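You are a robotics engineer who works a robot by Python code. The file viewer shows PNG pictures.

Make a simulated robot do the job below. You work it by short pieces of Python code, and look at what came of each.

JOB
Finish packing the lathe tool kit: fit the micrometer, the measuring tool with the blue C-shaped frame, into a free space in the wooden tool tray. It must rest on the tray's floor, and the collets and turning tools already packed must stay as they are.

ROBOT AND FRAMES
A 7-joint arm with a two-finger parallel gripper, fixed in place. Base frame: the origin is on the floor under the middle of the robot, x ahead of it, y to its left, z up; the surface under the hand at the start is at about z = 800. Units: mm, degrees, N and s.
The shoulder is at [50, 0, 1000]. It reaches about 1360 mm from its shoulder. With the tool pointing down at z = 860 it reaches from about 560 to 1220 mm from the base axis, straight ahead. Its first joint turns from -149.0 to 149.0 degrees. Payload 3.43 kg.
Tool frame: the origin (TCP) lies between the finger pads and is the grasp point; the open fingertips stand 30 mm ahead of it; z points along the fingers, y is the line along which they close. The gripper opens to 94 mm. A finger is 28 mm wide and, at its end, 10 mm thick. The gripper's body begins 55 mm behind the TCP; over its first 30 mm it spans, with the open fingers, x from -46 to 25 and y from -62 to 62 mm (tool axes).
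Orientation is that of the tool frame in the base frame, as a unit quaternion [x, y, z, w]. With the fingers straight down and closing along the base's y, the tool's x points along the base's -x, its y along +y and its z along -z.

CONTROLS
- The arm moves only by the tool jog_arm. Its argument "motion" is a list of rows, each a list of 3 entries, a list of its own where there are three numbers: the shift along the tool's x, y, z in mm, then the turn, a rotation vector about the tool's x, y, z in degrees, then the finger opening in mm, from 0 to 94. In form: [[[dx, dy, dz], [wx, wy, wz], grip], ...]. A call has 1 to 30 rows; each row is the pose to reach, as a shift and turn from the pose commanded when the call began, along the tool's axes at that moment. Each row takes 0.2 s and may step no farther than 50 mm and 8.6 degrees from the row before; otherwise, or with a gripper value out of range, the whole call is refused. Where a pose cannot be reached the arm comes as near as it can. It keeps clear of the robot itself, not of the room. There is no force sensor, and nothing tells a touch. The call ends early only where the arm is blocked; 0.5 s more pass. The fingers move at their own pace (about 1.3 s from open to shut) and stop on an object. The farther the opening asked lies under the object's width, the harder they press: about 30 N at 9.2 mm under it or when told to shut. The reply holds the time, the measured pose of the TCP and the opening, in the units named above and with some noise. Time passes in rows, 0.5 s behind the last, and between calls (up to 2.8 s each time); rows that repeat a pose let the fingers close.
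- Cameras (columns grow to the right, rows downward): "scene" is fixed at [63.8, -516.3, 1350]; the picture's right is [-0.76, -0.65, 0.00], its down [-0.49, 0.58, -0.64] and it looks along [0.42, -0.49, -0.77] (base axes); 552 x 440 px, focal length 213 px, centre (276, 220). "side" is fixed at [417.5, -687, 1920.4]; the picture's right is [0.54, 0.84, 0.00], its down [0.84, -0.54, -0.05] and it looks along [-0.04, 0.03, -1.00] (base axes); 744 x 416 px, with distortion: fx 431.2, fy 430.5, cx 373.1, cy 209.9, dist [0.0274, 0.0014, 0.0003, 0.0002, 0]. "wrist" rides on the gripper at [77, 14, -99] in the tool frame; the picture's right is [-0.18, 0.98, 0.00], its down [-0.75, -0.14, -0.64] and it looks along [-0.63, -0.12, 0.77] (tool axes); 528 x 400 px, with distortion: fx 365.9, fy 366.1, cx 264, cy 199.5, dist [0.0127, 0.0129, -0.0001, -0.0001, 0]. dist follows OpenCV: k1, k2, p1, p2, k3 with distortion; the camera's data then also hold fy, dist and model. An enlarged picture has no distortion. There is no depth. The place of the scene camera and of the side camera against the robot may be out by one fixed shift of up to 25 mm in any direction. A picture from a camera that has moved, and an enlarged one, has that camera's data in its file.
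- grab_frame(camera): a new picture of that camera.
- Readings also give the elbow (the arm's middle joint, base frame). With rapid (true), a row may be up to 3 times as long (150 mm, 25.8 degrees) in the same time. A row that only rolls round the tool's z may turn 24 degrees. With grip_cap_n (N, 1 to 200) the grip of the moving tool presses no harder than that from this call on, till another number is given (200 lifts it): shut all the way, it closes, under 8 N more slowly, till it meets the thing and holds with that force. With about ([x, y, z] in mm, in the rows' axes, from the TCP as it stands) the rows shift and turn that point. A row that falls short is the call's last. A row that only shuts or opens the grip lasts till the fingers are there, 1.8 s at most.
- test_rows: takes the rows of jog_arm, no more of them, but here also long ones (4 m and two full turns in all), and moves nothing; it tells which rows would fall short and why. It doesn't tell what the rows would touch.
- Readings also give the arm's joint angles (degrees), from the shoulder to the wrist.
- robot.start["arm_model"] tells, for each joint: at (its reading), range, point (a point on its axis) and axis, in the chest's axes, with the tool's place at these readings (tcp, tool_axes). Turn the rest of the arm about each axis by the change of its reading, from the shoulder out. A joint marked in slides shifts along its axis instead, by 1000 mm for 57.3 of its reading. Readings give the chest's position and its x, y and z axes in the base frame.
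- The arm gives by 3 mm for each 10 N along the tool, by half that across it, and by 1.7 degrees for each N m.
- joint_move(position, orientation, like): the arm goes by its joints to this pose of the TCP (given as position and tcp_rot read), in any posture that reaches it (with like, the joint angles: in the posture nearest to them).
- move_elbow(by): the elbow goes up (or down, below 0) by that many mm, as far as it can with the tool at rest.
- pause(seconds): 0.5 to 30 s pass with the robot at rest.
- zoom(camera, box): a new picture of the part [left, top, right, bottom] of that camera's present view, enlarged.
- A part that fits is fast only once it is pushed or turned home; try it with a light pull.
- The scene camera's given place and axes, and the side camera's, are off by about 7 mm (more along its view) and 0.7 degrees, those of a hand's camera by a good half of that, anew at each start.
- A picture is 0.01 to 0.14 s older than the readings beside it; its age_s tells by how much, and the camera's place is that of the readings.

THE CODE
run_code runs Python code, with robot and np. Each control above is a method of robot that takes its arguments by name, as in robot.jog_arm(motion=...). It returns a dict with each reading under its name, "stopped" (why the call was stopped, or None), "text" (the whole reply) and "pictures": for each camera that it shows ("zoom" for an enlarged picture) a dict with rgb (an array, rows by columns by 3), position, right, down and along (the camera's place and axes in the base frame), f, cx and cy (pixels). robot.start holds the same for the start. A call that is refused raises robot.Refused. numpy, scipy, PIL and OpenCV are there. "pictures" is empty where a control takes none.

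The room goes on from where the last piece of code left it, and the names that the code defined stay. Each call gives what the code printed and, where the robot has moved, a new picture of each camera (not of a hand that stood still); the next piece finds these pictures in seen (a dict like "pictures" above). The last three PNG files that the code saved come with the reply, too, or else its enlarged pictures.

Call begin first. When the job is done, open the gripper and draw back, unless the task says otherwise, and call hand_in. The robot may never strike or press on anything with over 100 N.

Request:
begin()

```text
The code runs in /workdir/runs/start0.
time_s: 0.0
position: [816.7, -556.0, 1110.1]
tcp_rot: [0.0, 1.0, 0.0, 0.0]
finger_gap: 94.1
joint angles: [35.9, 108.2, 13.9, 14.5, 0.0, -108.1, -35.9]
elbow: [740.5, -501.7, 1279.7]
chest position: [0.7, 0.6, 999.8]
chest axes: [[1.0, 0.0, 0.0], [0.0, 1.0, 0.0], [0.0, 0.0, 1.0]]
at 0 s; pictures: scene, wrist, side
```

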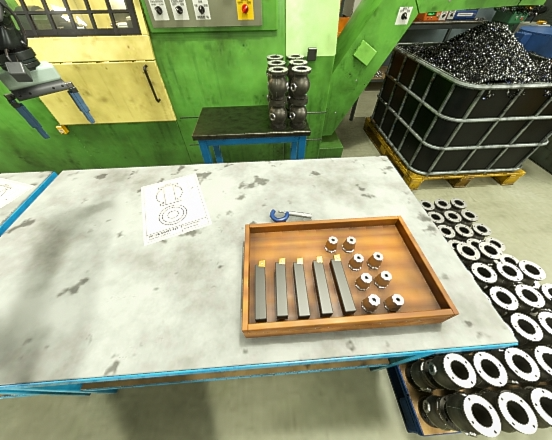

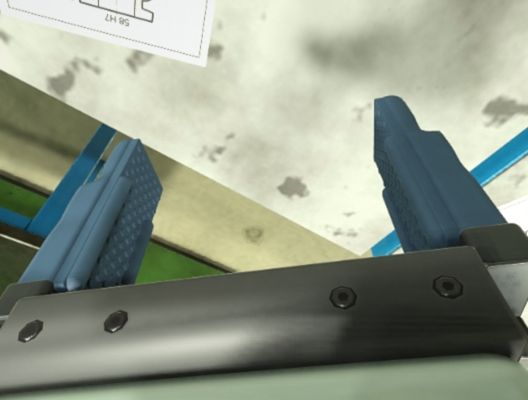

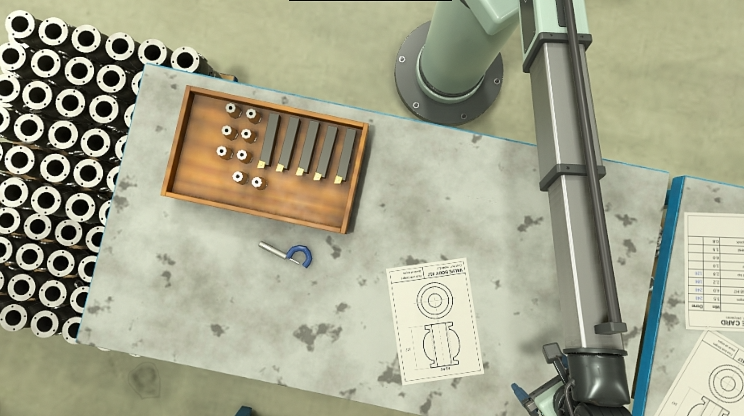

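```python
print(robot.start.keys())
print(robot.start['text'])
print(robot.start['arm_model'])
for k,p in robot.start['pictures'].items():
    print(k,{a:(b if a!='rgb' else b.shape) for a,b in p.items()})
from PIL import Image
r=robot.zoom(camera='side',box=[150,70,390,290]); Z1=r['pictures']['zoom']; print({a:(b if a!='rgb' else b.shape) for a,b in Z1.items()})
r=robot.zoom(camera='side',box=[245,220,325,285]); Z2=r['pictures']['zoom']
r=robot.zoom(camera='scene',box=[230,190,470,345]); Z3=r['pictures']['zoom']
```

```text
dict_keys(['stopped', 'text', 'time_s', 'position', 'tcp_rot', 'finger_gap', 'joint angles', 'elbow', 'chest position', 'chest axes', 'pictures', 'arm_model'])
time_s: 0.0
position: [816.7, -556.0, 1110.1]
tcp_rot: [0.0, 1.0, 0.0, 0.0]
finger_gap: 94.1
joint angles: [35.9, 108.2, 13.9, 14.5, 0.0, -108.1, -35.9]
elbow: [740.5, -501.7, 1279.7]
chest position: [0.7, 0.6, 999.8]
chest axes: [[1.0, 0.0, 0.0], [0.0, 1.0, 0.0], [0.0, 0.0, 1.0]]
{'at': [35.94, 108.15, 13.94, 14.49, 0.0, -108.15, -35.92], 'range': [[-147.0, 147.0], [38.0, 138.0], [0.0, 19.0], [0.0, 19.0], [-164.0, 164.0], [-115.0, 115.0], [-172.0, 172.0]], 'point': [[50.0, 0.0, -130.0], [50.0, 0.0, 0.0], [529.5, -347.6, 194.2], [739.5, -499.8, 279.2], [739.5, -499.8, 279.2], [816.5, -555.6, 310.4], [816.5, -555.6, 245.4]], 'axis': [[0.0, 0.0, -1.0], [-0.5869, -0.8097, 0.0], [0.7694, -0.5577, 0.3116], [0.7694, -0.5577, 0.3116], [0.7694, -0.5577, 0.3116], [-0.5869, -0.8097, 0.0], [0.0001, 0.0, -1.0]], 'slides': [False, False, True, True, False, False, False], 'tcp': [816.5, -555.6, 110.4], 'tool_axes': [[-1.0, 0.0002, -0.0001], [0.0002, 1.0, 0.0], [0.0001, 0.0, -1.0]]}
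scene {'position': array([  63.8, -516.3, 1350. ]), 'right': array([-0.763 , -0.6464,  0.    ]), 'down': array([-0.4949,  0.5841, -0.6434]), 'along': array([ 0.4159, -0.4909, -0.7655]), 'f': 213.4, 'cx': 276.0, 'cy': 220.0, 'age_s': 0.04, 'rgb': (440, 552, 3)}
wrist {'position': array([ 739.3, -541.5, 1209.7]), 'right': array([1.823e-01, 9.833e-01, 8.000e-04]), 'down': array([ 0.7543, -0.1404,  0.6413]), 'along': array([ 0.6307, -0.1163, -0.7673]), 'f': 365.9, 'cx': 264.0, 'cy': 199.5, 'fy': 366.1, 'dist': array([ 0.0127,  0.0129, -0.0001, -0.0001,  0.    ]), 'model': 'radial', 'age_s': 0.037, 'rgb': (400, 528, 3)}
side {'position': array([ 417.5, -687. , 1920.4]), 'right': array([0.538 , 0.8429, 0.    ]), 'down': array([ 0.8417, -0.5373, -0.0533]), 'along': array([-0.045 ,  0.0287, -0.9986]), 'f': 431.2, 'cx': 373.1, 'cy': 209.9, 'fy': 430.5, 'dist': array([0.0274, 0.0014, 0.0003, 0.0002, 0.    ]), 'model': 'radial', 'age_s': 0.037, 'rgb': (416, 744, 3)}
{'position': array([ 417.5, -687. , 1920.4]), 'right': array([0.538 , 0.8429, 0.    ]), 'down': array([ 0.8417, -0.5373, -0.0533]), 'along': array([-0.045 ,  0.0287, -0.9986]), 'f': 817.6, 'cx': 566.0, 'cy': 264.9, 'age_s': 0.037, 'rgb': (417, 744, 3)}
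at 0 s; pictures: 002_zoom.png, 003_zoom.png, 004_zoom.png
```

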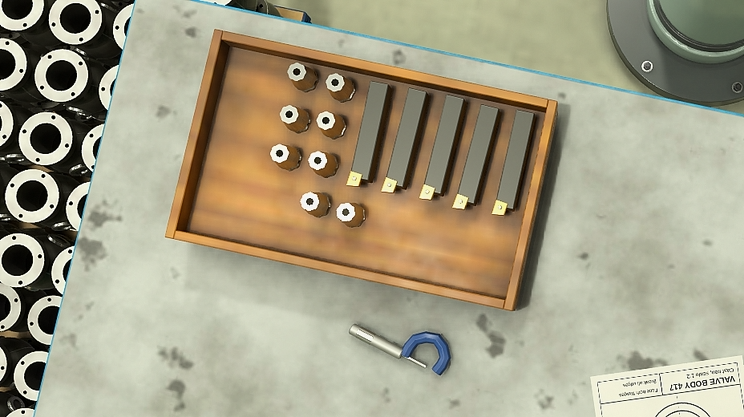

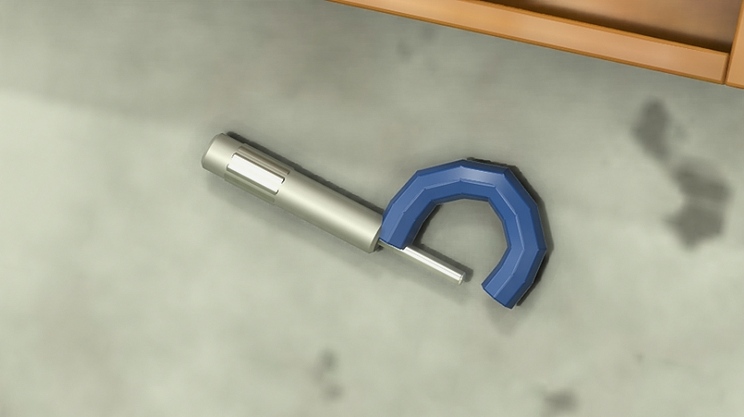

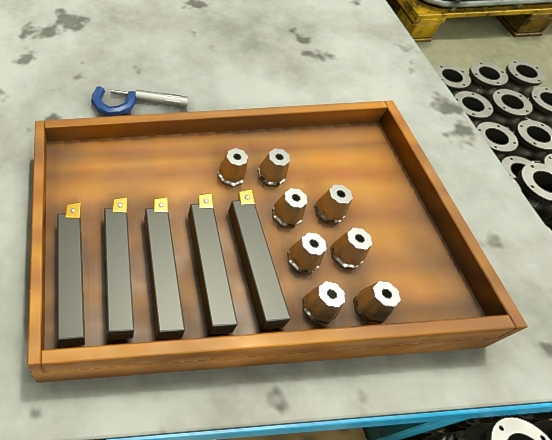

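```python
import cv2
from scipy.spatial.transform import Rotation as R
def ray(p,u,v):
    fx=p['f']; fy=p.get('fy',fx)
    if 'dist' in p and p['dist'] is not None:
        K=np.array([[fx,0,p['cx']],[0,fy,p['cy']],[0,0,1.]])
        x,y=cv2.undistortPoints(np.array([[[u,v]]],float),K,np.array(p['dist'],float))[0,0]
    else:
        x=(u-p['cx'])/fx;y=(v-p['cy'])/fy
    d=np.array(p['right'])*x+np.array(p['down'])*y+np.array(p['along'])
    return np.array(p['position'],float),d/np.linalg.norm(d)
def onz(p,u,v,z):
    o,d=ray(p,u,v); return o+d*(z-o[2])/d[2]
def tri(*obs):
    A=np.zeros((3,3));b=np.zeros(3);rs=[]
    for p,u,v in obs:
        o,d=ray(p,u,v);M=np.eye(3)-np.outer(d,d);A+=M;b+=M@o;rs.append((o,M))
    x=np.linalg.solve(A,b)
    return x,[round(float(np.linalg.norm(M@(x-o))),1) for o,M in rs]
def proj(p,X):
    d=np.array(X,float)-p['position']
    c=np.array([d@p['right'],d@p['down'],d@p['along']])
    x,y=c[0]/c[2],c[1]/c[2]
    if 'dist' in p:
        k1,k2,p1,p2,k3=p['dist'];r2=x*x+y*y;s=1+k1*r2+k2*r2*r2
        x,y=x*s+2*p1*x*y+p2*(r2+2*x*x),y*s+p1*(r2+2*y*y)+2*p2*x*y
    return np.array([p['cx']+p['f']*x,p['cy']+p.get('fy',p['f'])*y])
np.set_printoptions(precision=1,suppress=True)
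# tray outer top corners
cs=[((215,30),(527,327)),((557,101),(28,363)),((513,309),(36,121)),((166,236),(393,100))]
for a,b in cs: print(tri((Z1,*a),(Z3,*b)))
print('collet top',tri((Z1,345,212),(Z3,237,157)), tri((Z1,296,72),(Z3,386,295)))
print('insert',tri((Z1,499,207),(Z3,73,210)))
print('mic end',tri((Z2,211,151),(Z3,187,103)))
print('spindle end',tri((Z2,463,277),(Z3,112,91)))
for n,uv in dict(end=(211,151),barrel=(378,232),sp=(463,277),anv=(497,297),top=(470,160),right=(547,250)).items():
    print(n,onz(Z2,*uv,810))
```

```text
(array([-143.8, -880.2,  863.1]), [4.1, 4.1])
(array([ 185.6, -553.6,  878.7]), [0.7, 0.7])
(array([ 379.1, -748.1,  875.6]), [4.4, 4.4])
(array([   56.2, -1073.5,   871.4]), [5.7, 5.7])
collet top (array([ 159.5, -860.4,  880.4]), [2.5, 2.5]) (array([ -31.6, -818.2,  873.6]), [1.9, 1.9])
insert (array([ 260.1, -690.7,  872.8]), [1.5, 1.5])
mic end (array([ 280.8, -950.3,  805.8]), [4.1, 4.1])
spindle end (array([ 377.6, -892.2,  811.1]), [5.7, 5.7])
end [ 284.3 -946.4  810. ]
barrel [ 347.8 -907.1  810. ]
sp [ 381.2 -887.9  810. ]
anv [ 395.3 -880.7  810. ]
top [ 343.2 -860.8  810. ]
right [ 390.2 -853.9  810. ]
at 0 s; pictures: none, as the robot has not moved
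```

```python
cmdP=np.array([816.5,-555.6,1110.4]); cmdR=R.from_quat([0,1,0,0])
def ori(yaw,tilt=0):
    # yaw: rotation about base z from the start attitude ; tilt about tool y
    return R.from_euler('z',yaw,degrees=True)*R.from_quat([0,1,0,0])*R.from_euler('y',tilt,degrees=True)
def rows_to(P,Rt,grip,step=40,astep=7,hold=0):
    P=np.array(P,float)
    d=cmdR.inv().apply(P-cmdP); w=(cmdR.inv()*Rt).as_rotvec(degrees=True)
    n=int(max(1,np.ceil(np.linalg.norm(d)/step),np.ceil(np.linalg.norm(w)/astep)))
    rows=[[list(map(float,d*(i+1)/n)),list(map(float,w*(i+1)/n)),float(grip)] for i in range(n)]
    return rows+[rows[-1]]*hold
def go(P,Rt,grip,step=40,astep=7,hold=1,**kw):
    global cmdP,cmdR,last
    rows=rows_to(P,Rt,grip,step,astep,hold)
    assert len(rows)<=30,len(rows)
    r=robot.jog_arm(motion=rows,**kw); last=r
    cmdP=np.array(P,float);cmdR=Rt
    e=(Rt.inv()*R.from_quat(r['tcp_rot'])).as_rotvec(degrees=True)
    print('pos',r['position'],'err',np.array(r['position'])-cmdP,'rot err',e,'gap',r['finger_gap'],'stopped',r['stopped'],'q',r['joint angles'])
    return r
rows=rows_to([340,-905,1020],ori(31),94)
print(robot.test_rows(motion=rows)['text'])
r=go([340,-905,1020],ori(31),94)
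print(r['text'])
```

```text
every row is in reach
pos [338.5, -905.5, 1020.6] err [-1.5 -0.5  0.6] rot err [-0.2 -0.2  0.1] gap 94.1 stopped None q [72.3, 103.0, 13.4, 13.9, 0.1, -103.2, -103.1]
time_s: 3.5
position: [338.5, -905.5, 1020.6]
tcp_rot: [-0.266, 0.964, 0.002, 0.001]
finger_gap: 94.1
joint angles: [72.3, 103.0, 13.4, 13.9, 0.1, -103.2, -103.1]
elbow: [311.1, -812.6, 1199.7]
joints allow a turn about the tool's z of: [270.0, -60.0]
chest position: [0.8, 0.6, 999.8]
chest axes: [[1.0, 0.0001, 0.0], [-0.0001, 1.0, 0.0], [0.0, 0.0, 1.0]]
at 3 s; pictures: scene, wrist, side
```

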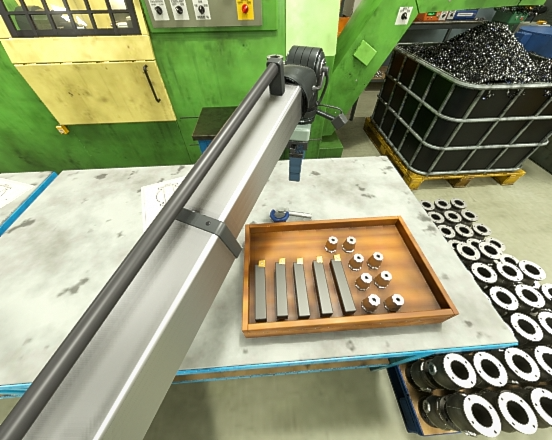

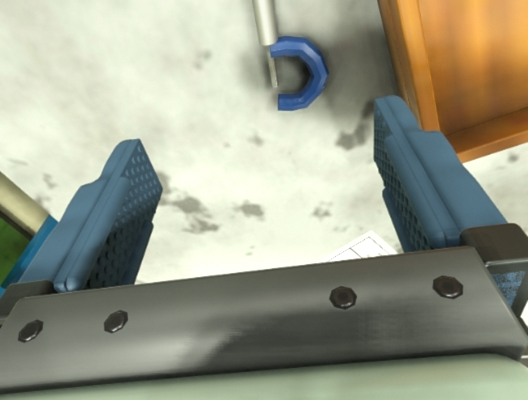

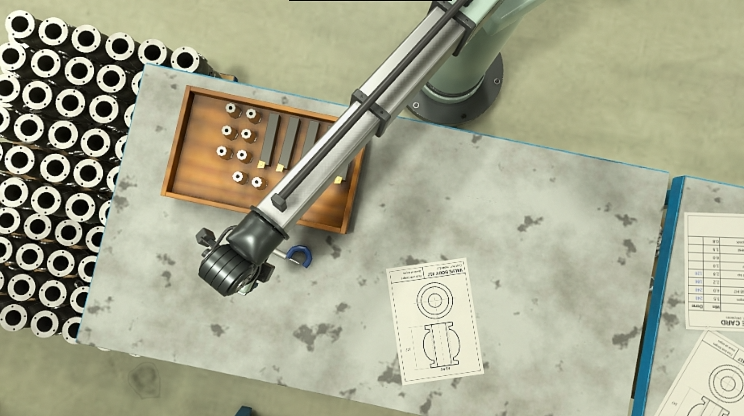

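```python
W0=seen['wrist']
ax=np.array([np.cos(np.radians(31)),np.sin(np.radians(31)),0]); lat=np.array([-ax[1],ax[0],0])
def save(p,name,s=2):
    im=Image.fromarray(p['rgb']); im.resize((im.width*s,im.height*s),Image.LANCZOS).save(name)
r=go(np.array([340,-905,930])-ax*75,ori(31),94,hold=2)
W1=robot.grab_frame(camera='wrist')['pictures']['wrist']
save(W0,'W0.png');save(W1,'W1.png')
```

```text
pos [276.5, -941.9, 930.4] err [0.8 1.7 0.4] rot err [-0.1 -0.   0.3] gap 94.1 stopped None q [76.5, 97.6, 13.5, 13.9, 0.0, -97.7, -107.2]
at 5 s; pictures: scene, wrist, side, W0.png, W1.png
```

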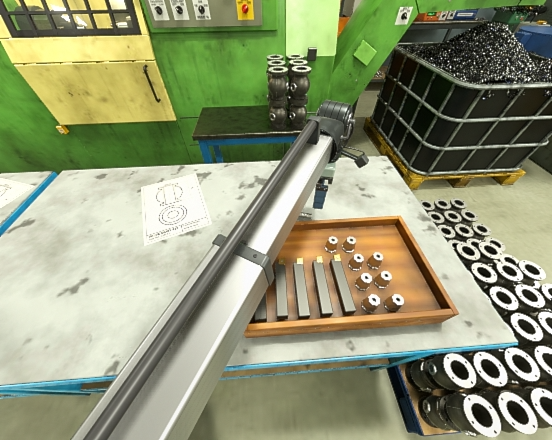

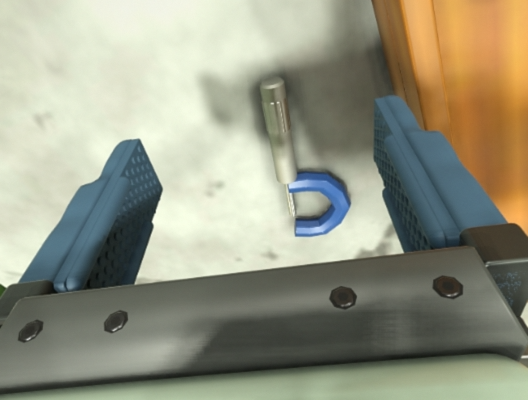

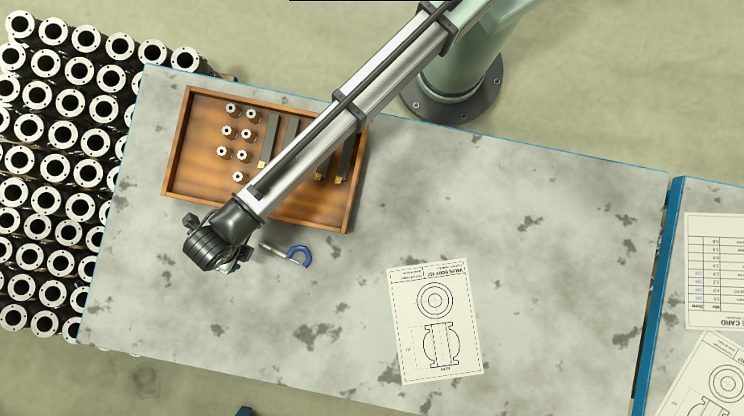

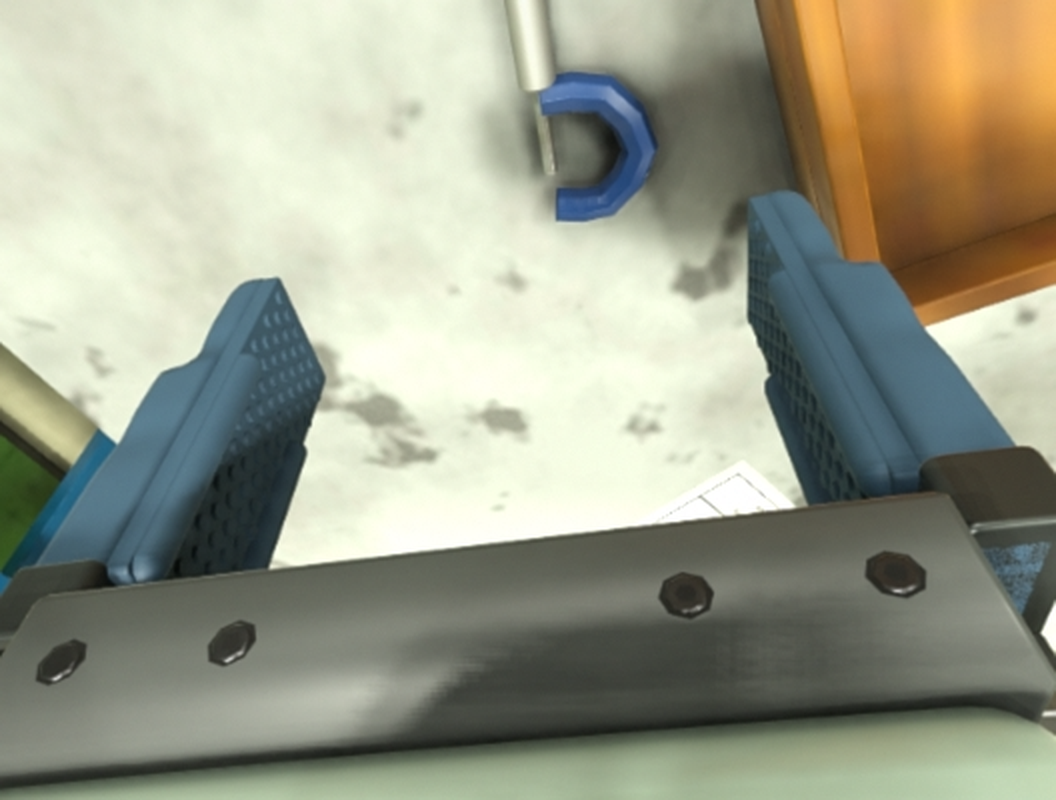

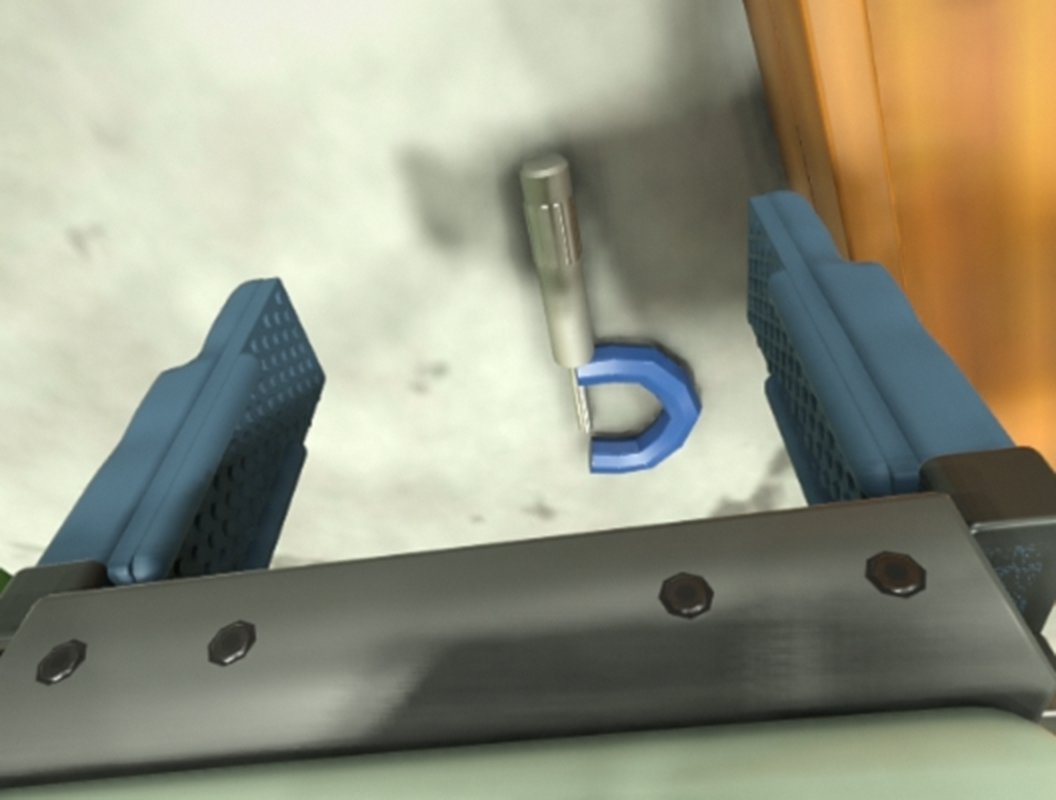

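```python
def T2(a,b): return tri((W0,a[0]/2,a[1]/2),(W1,b[0]/2,b[1]/2))
print('spindle tip',T2((549,173),(586,433)))
print('anvil outer',T2((557,220),(591,472)))
print('frame apex',T2((657,148),(701,407)))
print('barrel end top',T2((537,91),(572,367)))
print('spot',T2((403,118),(430,374)))
print('spot2',T2((512,279),(538,510)))
ZW1=robot.zoom(camera='wrist',box=[200,60,440,242])['pictures']['zoom']
r=go(np.array([340,-905,975])-ax*90+lat*130,ori(31),94,hold=2)
W2=robot.grab_frame(camera='wrist')['pictures']['wrist']; save(W2,'W2.png');save(ZW1,'ZW1.png')
```

```text
spindle tip (array([ 384. , -878.9,  808.9]), [0.3, 0.3])
anvil outer (array([ 403.6, -867.9,  809.2]), [0.1, 0.1])
frame apex (array([ 359.8, -837.8,  802.8]), [0.1, 0.1])
barrel end top (array([ 353.6, -896.8,  809.9]), [0.4, 0.4])
spot (array([ 389.1, -945.1,  792.8]), [0.6, 0.6])
spot2 (array([ 447.4, -874.9,  796.3]), [0.5, 0.5])
pos [196.6, -840.5, 975.3] err [ 0.7 -0.6  0.3] rot err [-0.   0.1  0.3] gap 94.1 stopped None q [80.2, 101.7, 10.4, 10.9, -0.1, -101.6, -110.9]
at 6 s; pictures: scene, wrist, side, W2.png, ZW1.png
```

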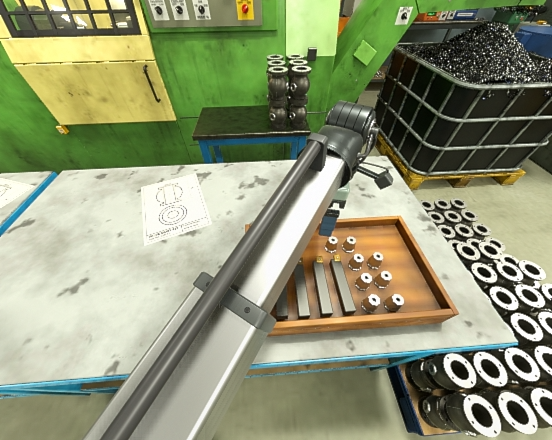

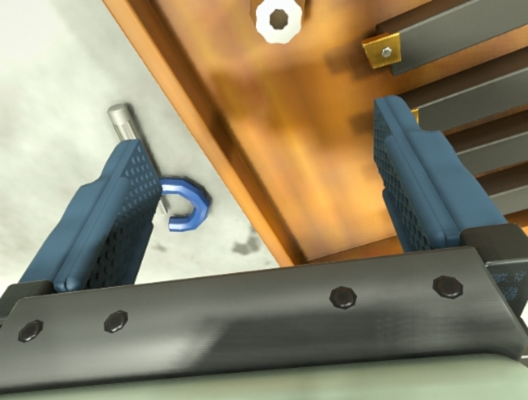

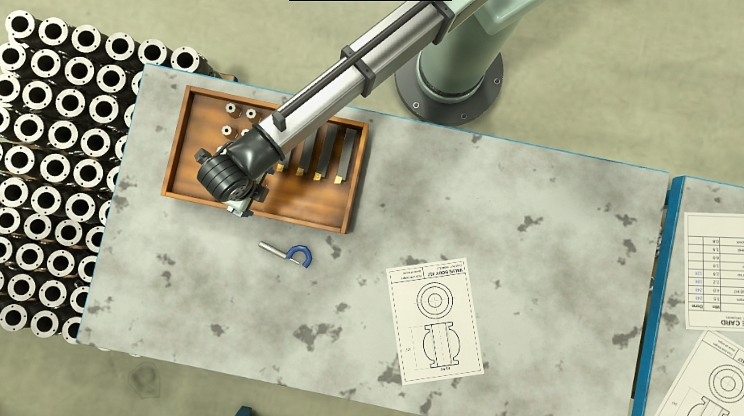

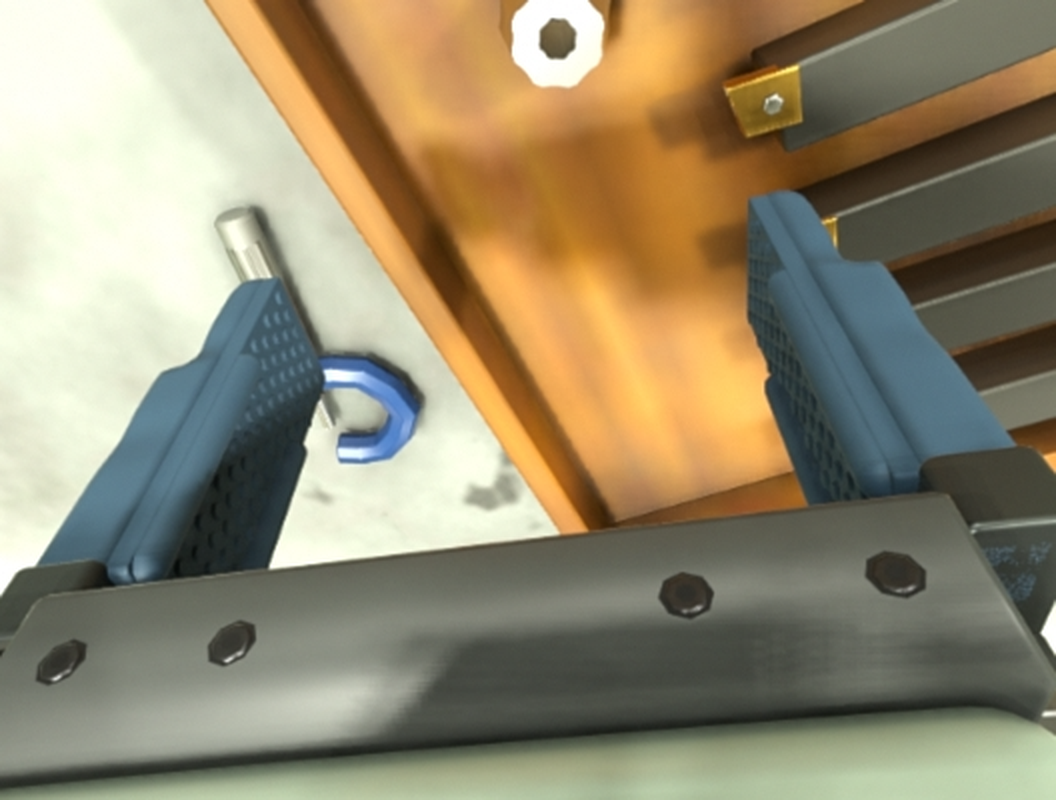

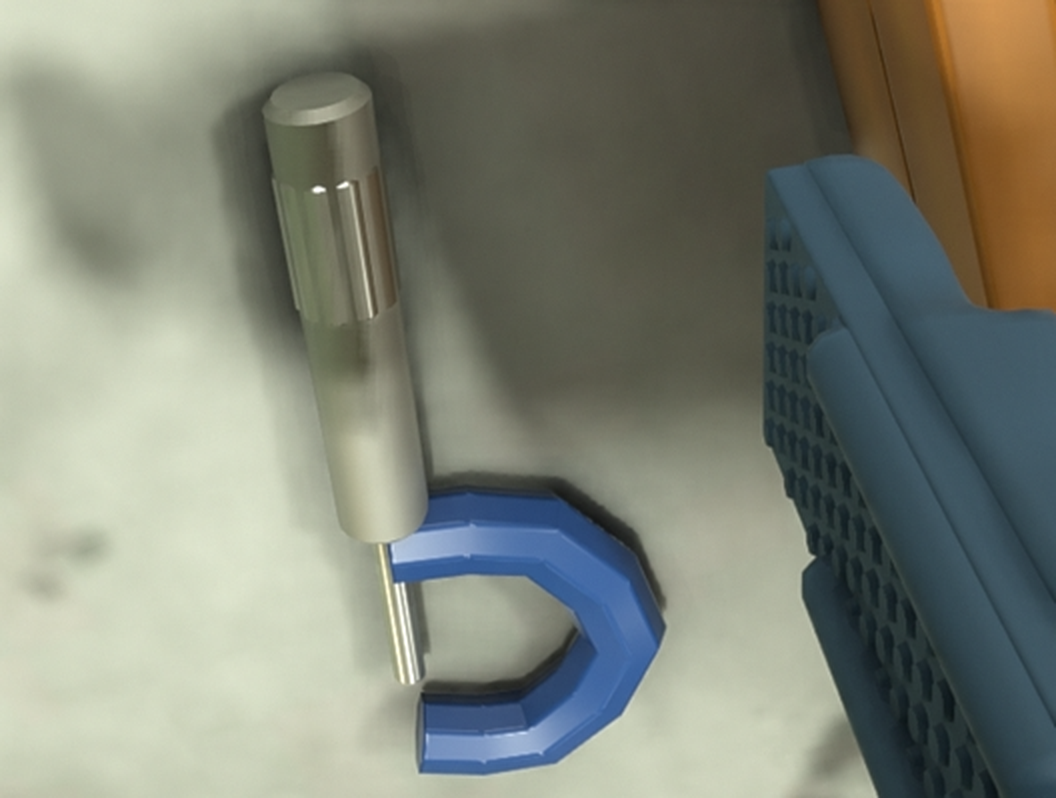

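```python
print('spindle tip',tri((W0,549/2,173/2),(W1,586/2,433/2),(W2,329/2,428/2)))
print('anvil outer',tri((W0,557/2,220/2),(W1,591/2,472/2),(W2,339/2,462/2)))
print('end centre',tri((ZW1,317/2,96/2),(W2,233/2,214/2)))
r=go([205,-850,1040],ori(45),94,hold=3)
W3=robot.grab_frame(camera='wrist')['pictures']['wrist']; save(W3,'W3.png')
r=go([255,-790,990],ori(45),94,hold=3)
W4=robot.grab_frame(camera='wrist')['pictures']['wrist']; save(W4,'W4.png')
```

```text
spindle tip (array([ 385.9, -877.8,  804.3]), [0.6, 1.5, 1.3])
anvil outer (array([ 403.7, -868. ,  807.9]), [0.5, 0.9, 1.4])
end centre (array([ 286.6, -934.3,  800.6]), [1.2, 1.2])
pos [204.3, -849.4, 1039.0] err [-0.7  0.6 -1. ] rot err [ 0.1  0.  -0.2] gap 94.1 stopped None q [79.7, 105.6, 11.1, 11.6, -0.1, -105.5, -124.9]
pos [257.1, -793.4, 991.3] err [ 2.1 -3.4  1.3] rot err [ 0.1  0.1 -0. ] gap 94.1 stopped None q [75.4, 103.1, 9.5, 10.0, -0.1, -103.1, -120.6]
at 9 s; pictures: scene, wrist, side, W3.png, W4.png
```

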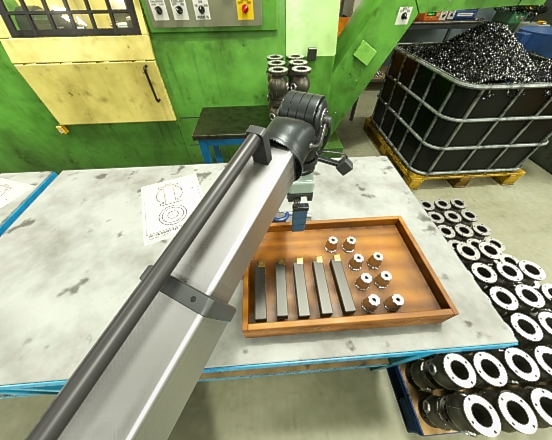

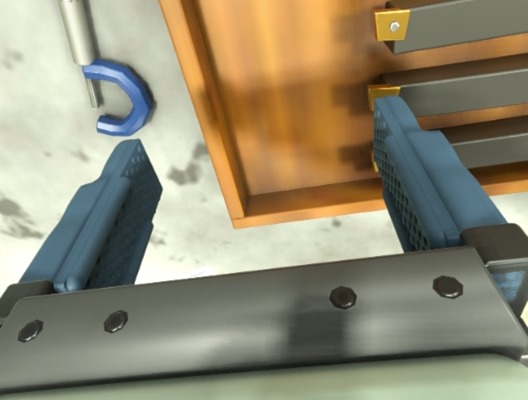

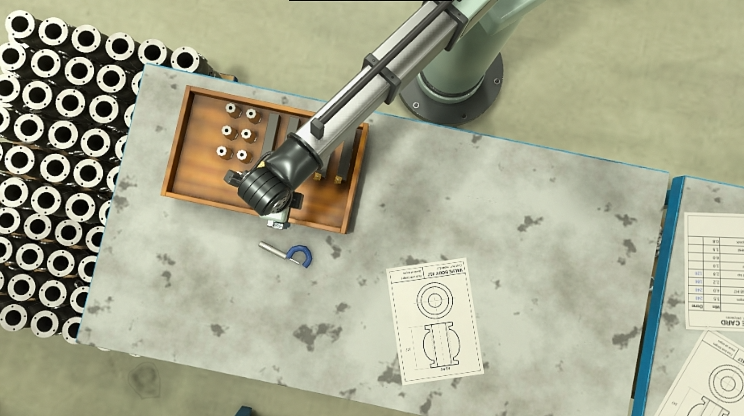

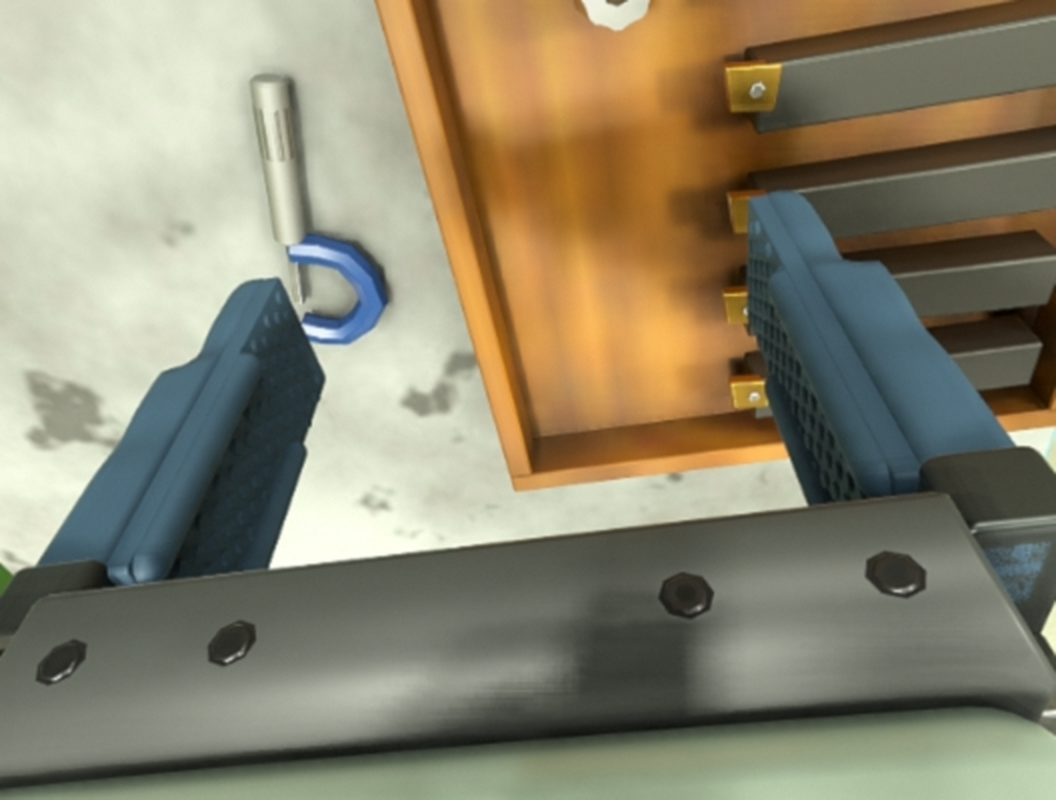

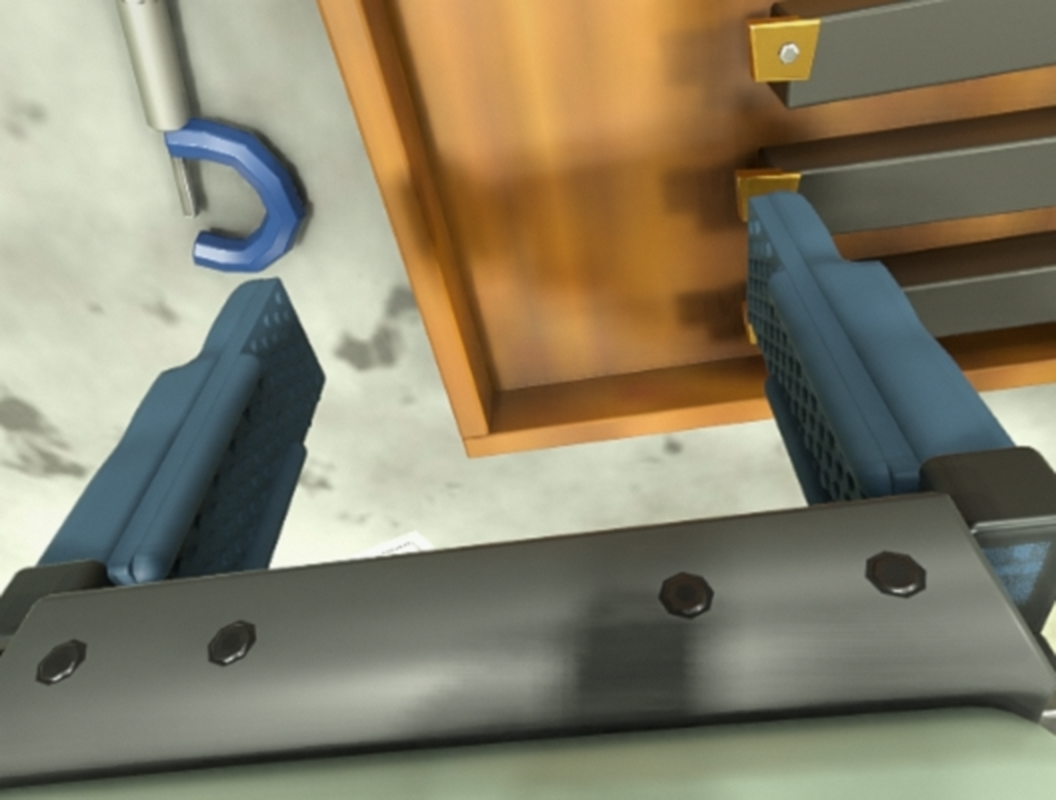

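```python
def TT(*o): return tri(*[(p,u/2,v/2) for p,u,v in o])
print('outer top corner',TT((W0,924,326),(W3,515,491),(W4,469,457)))
print('inner top corner',TT((W0,884,310),(W3,532,473),(W4,490,434)) , TT((W3,532,473),(W4,490,434)))
print('floor corner',TT((W3,538,438),(W4,500,392),(W2,614,523)), TT((W3,538,438),(W4,500,392)))
print('insert5 screw',TT((W2,772,103),(W3,757,90)))
print('insert4 screw? ',TT((W3,757,90),(W4,789,53)))
print('spindle tip',TT((W0,549,173),(W1,586,433),(W2,329,428),(W4,190,216),(W3,302,303)))
print('spot', TT((W0,403,118),(W1,430,374),(W3,176,235),(W4,22,119)))
print('spot3', TT((W0,697,280),(W2,490,495),(W3,428,402),(W4,366,350)))
for p in (W2,W3,W4): print(p['position'],p['along'],p['age_s'])
```

```text
outer top corner (array([ 353.9, -753. ,  902.9]), [2.0, 3.3, 1.8])
inner top corner (array([ 373.4, -732.6,  859.7]), [2.1, 1.1, 1.2]) (array([ 378.4, -729. ,  854.9]), [0.4, 0.4])
floor corner (array([ 372.9, -729.1,  831.2]), [0.5, 1.0, 1.3]) (array([ 373.9, -727.7,  829.7]), [0.5, 0.5])
insert5 screw (array([ 164.7, -773.6,  847.6]), [0.8, 0.8])
insert4 screw?  (array([ 212.7, -517.3,  285.7]), [17.6, 17.6])
spindle tip (array([ 387.2, -876.5,  801.9]), [1.5, 1.9, 1.5, 1.0, 1.7])
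spot (array([ 390.3, -944.7,  792. ]), [1.2, 0.7, 1.4, 0.6])
spot3 (array([ 420. , -781.2,  787.1]), [1.0, 1.4, 1.7, 1.1])
[ 121.2 -868.7 1074.9] [ 0.6  0.2 -0.8] 0.024
[ 140.5 -895.4 1139.2] [ 0.5  0.4 -0.8] 0.027
[ 191.7 -837.4 1088.9] [ 0.5  0.4 -0.8] 0.029
at 9 s; pictures: none, as the robot has not moved
```

```python
C0=np.array([75,-845,865.])
views=[]
def view(yaw,ty,tx,dist=165,C=C0):
    Rt=ori(yaw)*R.from_euler('yx',[ty,tx],degrees=True)
    P=C-Rt.apply([-45,-8,dist])
    t=robot.test_rows(motion=rows_to(P,Rt,94))['text']
    if 'every row' not in t: print('skip',t); return
    go(P,Rt,94,hold=3)
    robot.pause(seconds=0.7)
    r=robot.grab_frame(camera='wrist'); views.append(r['pictures']['wrist'])
go([200,-830,1035],ori(45),94)
for a in [(45,0,0),(45,22,0),(0,0,20),(-45,-15,0),(-90,20,0),(-135,0,0),(-135,0,-20),(-60,0,-18)]:
    view(*a)
M=np.vstack([np.hstack([v['rgb'] for v in views[i:i+2]]) for i in range(0,len(views)-1,2)])
Image.fromarray(M).save('views.png')
```

```text
pos [199.2, -831.7, 1035.0] err [-0.8 -1.7  0. ] rot err [ 0.1  0.1 -0. ] gap 94.1 stopped None q [79.8, 105.5, 10.6, 11.0, 0.0, -105.5, -125.0]
pos [36.8, -869.9, 1029.8] err [-0.7  1.3 -0.2] rot err [ 0.1  0.1 -0. ] gap 94.1 stopped None q [90.8, 104.9, 11.3, 11.7, -0.1, -104.8, -136.0]
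pos [82.9, -825.2, 1034.8] err [-0.6 -0.1 -0. ] rot err [ 0.1  0.  -0. ] gap 94.1 stopped None q [83.7, 105.8, 8.6, 9.0, -16.8, -91.4, -131.3]
pos [30.0, -781.1, 1016.6] err [ 0.  -0.1 -0.7] rot err [ 0.1 -0.1  0. ] gap 94.1 stopped None q [91.7, 106.0, 6.7, 7.1, 0.6, -85.9, -91.5]
pos [18.8, -779.1, 1012.1] err [-0.9 -0.7 -0.6] rot err [ 0.1  0.  -0.1] gap 94.1 stopped None q [95.1, 105.4, 7.6, 8.0, 11.4, -95.5, -48.0]
skip would fall short: row 6, 7, 8, 9 (row 6: the arm would meet the robot's body; short by 8.0 mm and 4.0 degrees; no clear posture reaches the last pose from here; it does with the tool turned by [-15.0, 0.0, 0.0] degrees about the base axes)
pos [113.2, -817.1, 1030.7] err [0.7 1.7 0.7] rot err [-0.2 -0.1 -0. ] gap 94.1 stopped None q [85.6, 105.6, 9.9, 10.2, 0.0, -105.4, 49.4]
pos [71.6, -777.9, 1022.6] err [-0.6  0.7 -0.2] rot err [0.  0.1 0. ] gap 94.1 stopped None q [92.1, 106.1, 7.3, 7.6, 14.7, -92.1, 45.1]
pos [15.9, -827.7, 1025.6] err [1.  0.  1.2] rot err [ 0.1  0.1 -0. ] gap 94.1 stopped None q [95.8, 104.0, 11.0, 11.3, 15.7, -113.9, -30.7]
at 30 s; pictures: scene, wrist, side, views.png
```

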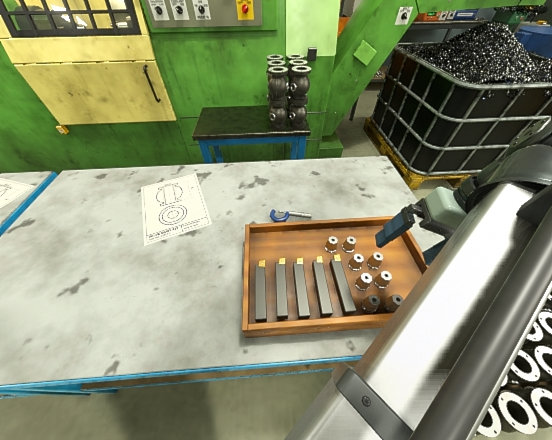

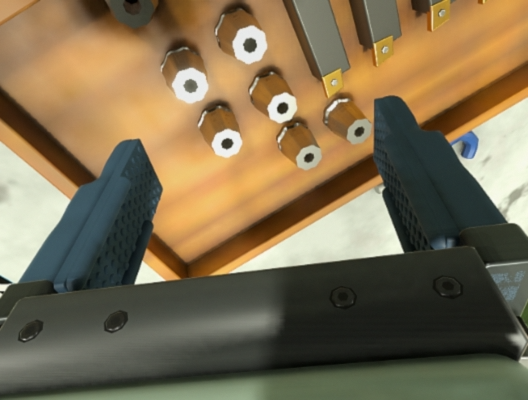

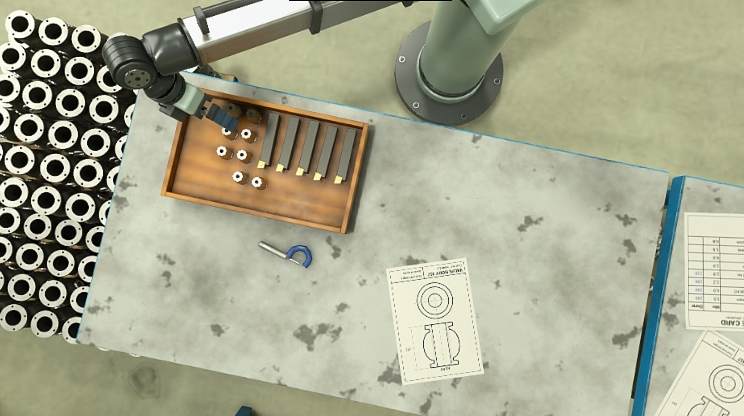

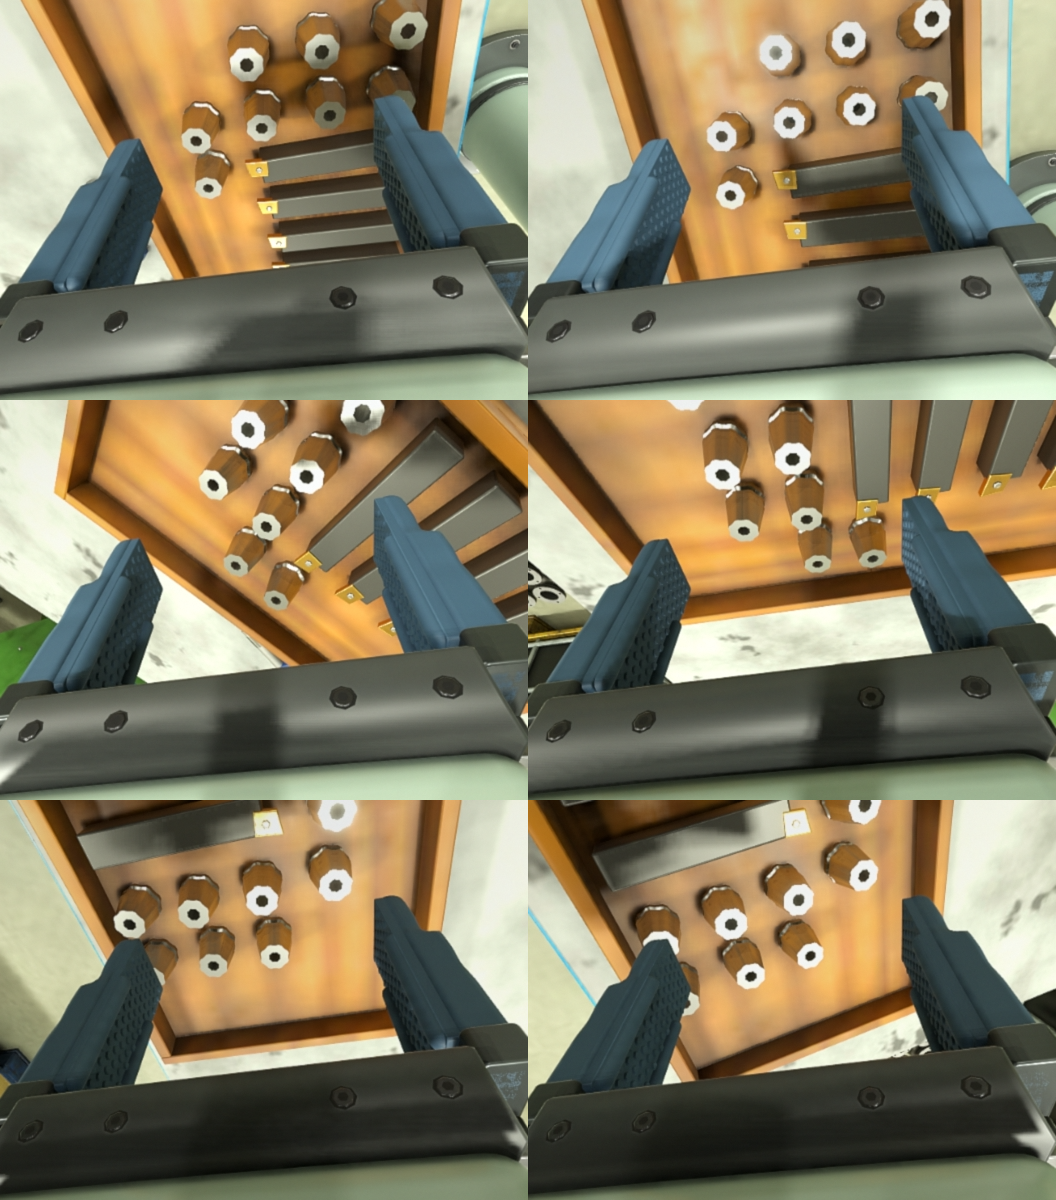

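```python
from scipy.optimize import least_squares
from scipy import ndimage as ni
init=[(246,65),(322,52),(408,31),(196,141),(261,128),(329,115),(208,188)]
pts0=np.array([onz(views[0],u,v,868) for u,v in init])
def hole(p,uv,rad=13):
    g=p['rgb'].astype(float)[:,:,2]
    u,v=int(round(uv[0])),int(round(uv[1]))
    if u<rad+8 or v<rad+8 or u>528-rad-8 or v>400-rad-8: return None
    w=g[v-rad-7:v+rad+8,u-rad-7:u+rad+8]
    w=cv2.resize(w,None,fx=4,fy=4,interpolation=cv2.INTER_CUBIC)
    best=None
    hi=np.percentile(w,85)
    lo=w.min()
    for f in (0.6,0.7,0.5):
        th=lo+(hi-lo)*f
        lab,n=ni.label(w<th)
        for k in range(1,n+1):
            m=lab==k
            if m[0].any() or m[-1].any() or m[:,0].any() or m[:,-1].any(): continue
            a=m.sum()/16
            if 35<a<260:
                cy,cx=ni.center_of_mass(m)
                c=np.array([(cx+.5)/4-.5+u-rad-7,(cy+.5)/4-.5+v-rad-7])
                if np.linalg.norm(c-uv)<12: return c
    return None
obs=[]
for i,p in enumerate(views):
    for j,X in enumerate(pts0):
        c=hole(p,proj(p,X))
        if c is not None: obs.append((i,j,c))
print(len(obs))
def corr(p,x):
    q=dict(p);B=np.array([p['right'],p['down'],p['along']]).T
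    q['position']=p['position']+B@x[:3]
    B2=B@R.from_rotvec(x[3:6],degrees=True).as_matrix()
    q['right'],q['down'],q['along']=B2.T
    return q
def res(x):
    P=x[6:].reshape(-1,3);vs=[corr(p,x[:6]) for p in views]
    return np.concatenate([proj(vs[i],P[j])-c for i,j,c in obs]+[x[:3]/4*0.7,x[3:6]/0.4*0.7])
s=least_squares(res,np.r_[np.zeros(6),pts0.ravel()],loss='soft_l1')
np.set_printoptions(precision=2,suppress=True)
print(s.x[:6]);print(s.x[6:].reshape(-1,3));e=s.fun[:-6].reshape(-1,2);print('rms',np.sqrt((e**2).mean()))
for i in range(len(views)): print(i,[ (o[1],*np.round(e[k],1)) for k,o in enumerate(obs) if o[0]==i].__repr__().replace('np.float64',''))
cov=np.linalg.inv(s.jac.T@s.jac)*0.7**2;print(np.sqrt(np.diag(cov))[:9])
CX=s.x[:6]
```

```text
26
[ 1.97 -0.77 -0.66  0.11 -0.12 -0.14]
[[  50.88 -875.98  877.72]
 [  15.28 -839.57  880.07]
 [ -25.72 -802.58  879.88]
 [ 124.05 -876.54  877.62]
 [  84.94 -840.36  877.93]
 [  47.29 -804.21  877.38]
 [ 160.53 -845.6   877.35]]
rms 0.4246712737297391
0 [(0, (0.4), (-1.0)), (1, (0.4), (-0.0)), (2, (0.4), (0.0)), (3, (0.3), (-0.5)), (4, (0.3), (-0.5)), (5, (0.4), (-0.6)), (6, (0.1), (-0.2))]
1 [(0, (-0.3), (0.3)), (1, (-0.4), (0.0)), (2, (-0.4), (0.0)), (3, (-0.3), (0.6)), (4, (-0.1), (0.4)), (5, (-0.1), (0.5)), (6, (-0.2), (0.8))]
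2 [(0, (0.3), (0.2)), (3, (0.1), (-0.2)), (4, (-0.4), (-0.1)), (5, (-0.2), (0.2)), (6, (0.1), (-0.3))]
3 [(0, (-0.8), (0.5)), (3, (-0.8), (0.5)), (6, (-1.0), (0.4))]
4 []
5 []
6 [(0, (0.7), (-0.4)), (3, (0.4), (-0.4)), (4, (0.3), (-0.1)), (6, (0.2), (-0.4))]
[1.6  1.9  3.93 0.32 0.32 0.38 0.53 0.63 0.93]
at 30 s; pictures: none, as the robot has not moved
```

```python
pts0=s.x[6:].reshape(-1,3)
obs=[]
for i,p in enumerate(views):
    for j,X in enumerate(pts0):
        c=hole(p,proj(corr(p,CX),X))
        if c is not None: obs.append((i,j,c))
print(len(obs))
s=least_squares(res,np.r_[np.zeros(6),pts0.ravel()],loss='soft_l1')
print(s.x[:6]);print(s.x[6:].reshape(-1,3));e=s.fun[:-6].reshape(-1,2);print('rms',np.sqrt((e**2).mean()))
for i in range(len(views)): print(i,[ (o[1],*np.round(e[k],1)) for k,o in enumerate(obs) if o[0]==i].__repr__().replace('np.float64',''))
cov=np.linalg.inv(s.jac.T@s.jac)*0.7**2;print(np.sqrt(np.diag(cov))[:9])
CX=s.x[:6]
def TC(*o): return tri(*[(corr(p,CX),u/2,v/2) for p,u,v in o])
print('outer top corner',TC((W3,515,491),(W4,469,457)))
print('inner top corner', TC((W3,532,473),(W4,490,434)))
print('floor corner',TC((W3,538,438),(W4,500,392),(W2,614,523)))
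print('insert1 screw',TC((W2,772,103),(W3,757,90),(views[0],518,340),(views[1],(790-528)*2,360),(views[3],(867-528)*2,218)))
print('spindle tip',TC((W0,549,173),(W1,586,433),(W2,329,428),(W4,190,216),(W3,302,303)))
print('spot', TC((W0,403,118),(W1,430,374),(W3,176,235),(W4,22,119)))
print('spot3', TC((W0,697,280),(W2,490,495),(W3,428,402),(W4,366,350)))
print('end centre',TC((ZW1,317,96),(W2,233,214),(W3,270,77)))
```

```text
42
[ 1.83  0.51 -2.25  0.31  0.04 -0.04]
[[  50.2  -875.22  878.73]
 [  14.38 -838.38  878.61]
 [ -27.08 -804.55  887.34]
 [ 123.31 -875.79  878.79]
 [  84.38 -839.37  878.81]
 [  46.53 -803.24  878.73]
 [ 160.87 -844.95  877.5 ]]
rms 0.8603867555872503
0 [(0, (0.9), (-0.2)), (1, (0.8), (-0.4)), (2, (1.1), (0.2)), (3, (0.8), (0.2)), (4, (0.9), (0.3)), (5, (0.8), (0.2)), (6, (-0.0), (0.4))]
1 [(0, (0.0), (0.6)), (1, (0.1), (0.8)), (3, (0.1), (0.7)), (4, (0.4), (0.7)), (5, (0.4), (0.7)), (6, (-0.3), (1.5))]
2 [(0, (-0.3), (0.3)), (1, (-0.4), (0.6)), (3, (-0.6), (-0.0)), (4, (-0.6), (-0.1)), (5, (-0.8), (0.1)), (6, (-0.1), (-0.0))]
3 [(0, (-1.7), (0.6)), (1, (-1.6), (0.4)), (3, (-1.8), (0.7)), (4, (-1.9), (0.5)), (5, (-1.7), (0.4)), (6, (-1.5), (0.2))]
4 [(0, (0.7), (-0.4)), (1, (0.5), (-0.3)), (2, (4.4), (-0.2)), (3, (0.7), (-0.6)), (4, (0.7), (-0.6)), (5, (0.5), (-0.6))]
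5 [(0, (0.3), (-0.2)), (1, (0.4), (-0.4)), (3, (0.0), (0.1)), (4, (0.5), (-0.2)), (5, (0.6), (-0.5))]
6 [(0, (-0.3), (-0.8)), (1, (-0.2), (-1.0)), (3, (-0.6), (-0.7)), (4, (-0.6), (-0.8)), (5, (-0.4), (-1.1)), (6, (-0.6), (-1.0))]
[1.38 1.81 4.29 0.3  0.3  0.35 0.5  0.58 0.71]
outer top corner (array([ 391.22, -729.3 ,  856.82]), [0.3, 0.3])
inner top corner (array([ 377.34, -727.31,  852.91]), [0.2, 0.2])
floor corner (array([ 369.69, -728.57,  831.86]), [0.1, 0.8, 0.9])
insert1 screw (array([ 139.04, -801.56,  869.87]), [25.1, 27.5, 17.5, 19.3, 16.7])
spindle tip (array([ 383.62, -875.88,  803.5 ]), [1.3, 2.1, 1.2, 0.6, 1.4])
spot (array([ 386.27, -943.97,  794.61]), [0.9, 0.8, 1.0, 0.5])
spot3 (array([ 416.37, -780.69,  788.03]), [0.6, 1.0, 1.2, 0.8])
end centre (array([ 283.57, -933.26,  801.85]), [1.5, 1.1, 0.5])
at 30 s; pictures: none, as the robot has not moved
```

```python
go([150,-860,1040],ori(-20),94)
MC=np.array([335,-903,803.])
nv=len(views)
go([300,-900,1000],ori(-59),94)
view(-59,0,0,dist=130,C=MC)
A1=robot.zoom(camera='wrist',box=[130,0,400,205])['pictures']['zoom']
view(-149,0,0,dist=130,C=MC)
A2=robot.zoom(camera='wrist',box=[130,0,400,205])['pictures']['zoom']
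view(31,0,0,dist=115,C=MC)
A3=robot.zoom(camera='wrist',box=[130,0,400,205])['pictures']['zoom']
save(A1,'A1.png');save(A2,'A2.png');save(A3,'A3.png')
```

```text
pos [150.4, -859.1, 1040.3] err [0.4 0.9 0.3] rot err [ 0.25  0.07 -0.19] gap 94.1 stopped None q [83.3, 105.5, 11.2, 11.5, -0.2, -105.4, -63.5]
pos [300.1, -898.8, 999.1] err [ 0.1  1.2 -0.9] rot err [0.06 0.1  0.18] gap 94.1 stopped None q [74.4, 102.0, 12.9, 13.2, -0.1, -102.1, -15.4]
pos [319.2, -857.9, 934.8] err [0.52 2.41 1.8 ] rot err [ 0.01  0.26 -0.02] gap 94.1 stopped None q [72.6, 98.4, 11.6, 11.9, 0.0, -98.5, -13.6]
pos [377.2, -885.7, 932.2] err [-0.49  0.98 -0.8 ] rot err [ 0.   0.  -0.1] gap 94.1 stopped None q [69.7, 98.0, 12.9, 13.1, 0.0, -98.0, 79.2]
pos [292.0, -919.5, 917.7] err [-0.31 -0.18 -0.3 ] rot err [ 0.06 -0.22 -0.1 ] gap 94.1 stopped None q [75.3, 97.0, 13.0, 13.2, 0.2, -97.1, -106.4]
at 46 s; pictures: scene, wrist, side, A1.png, A2.png, A3.png
```

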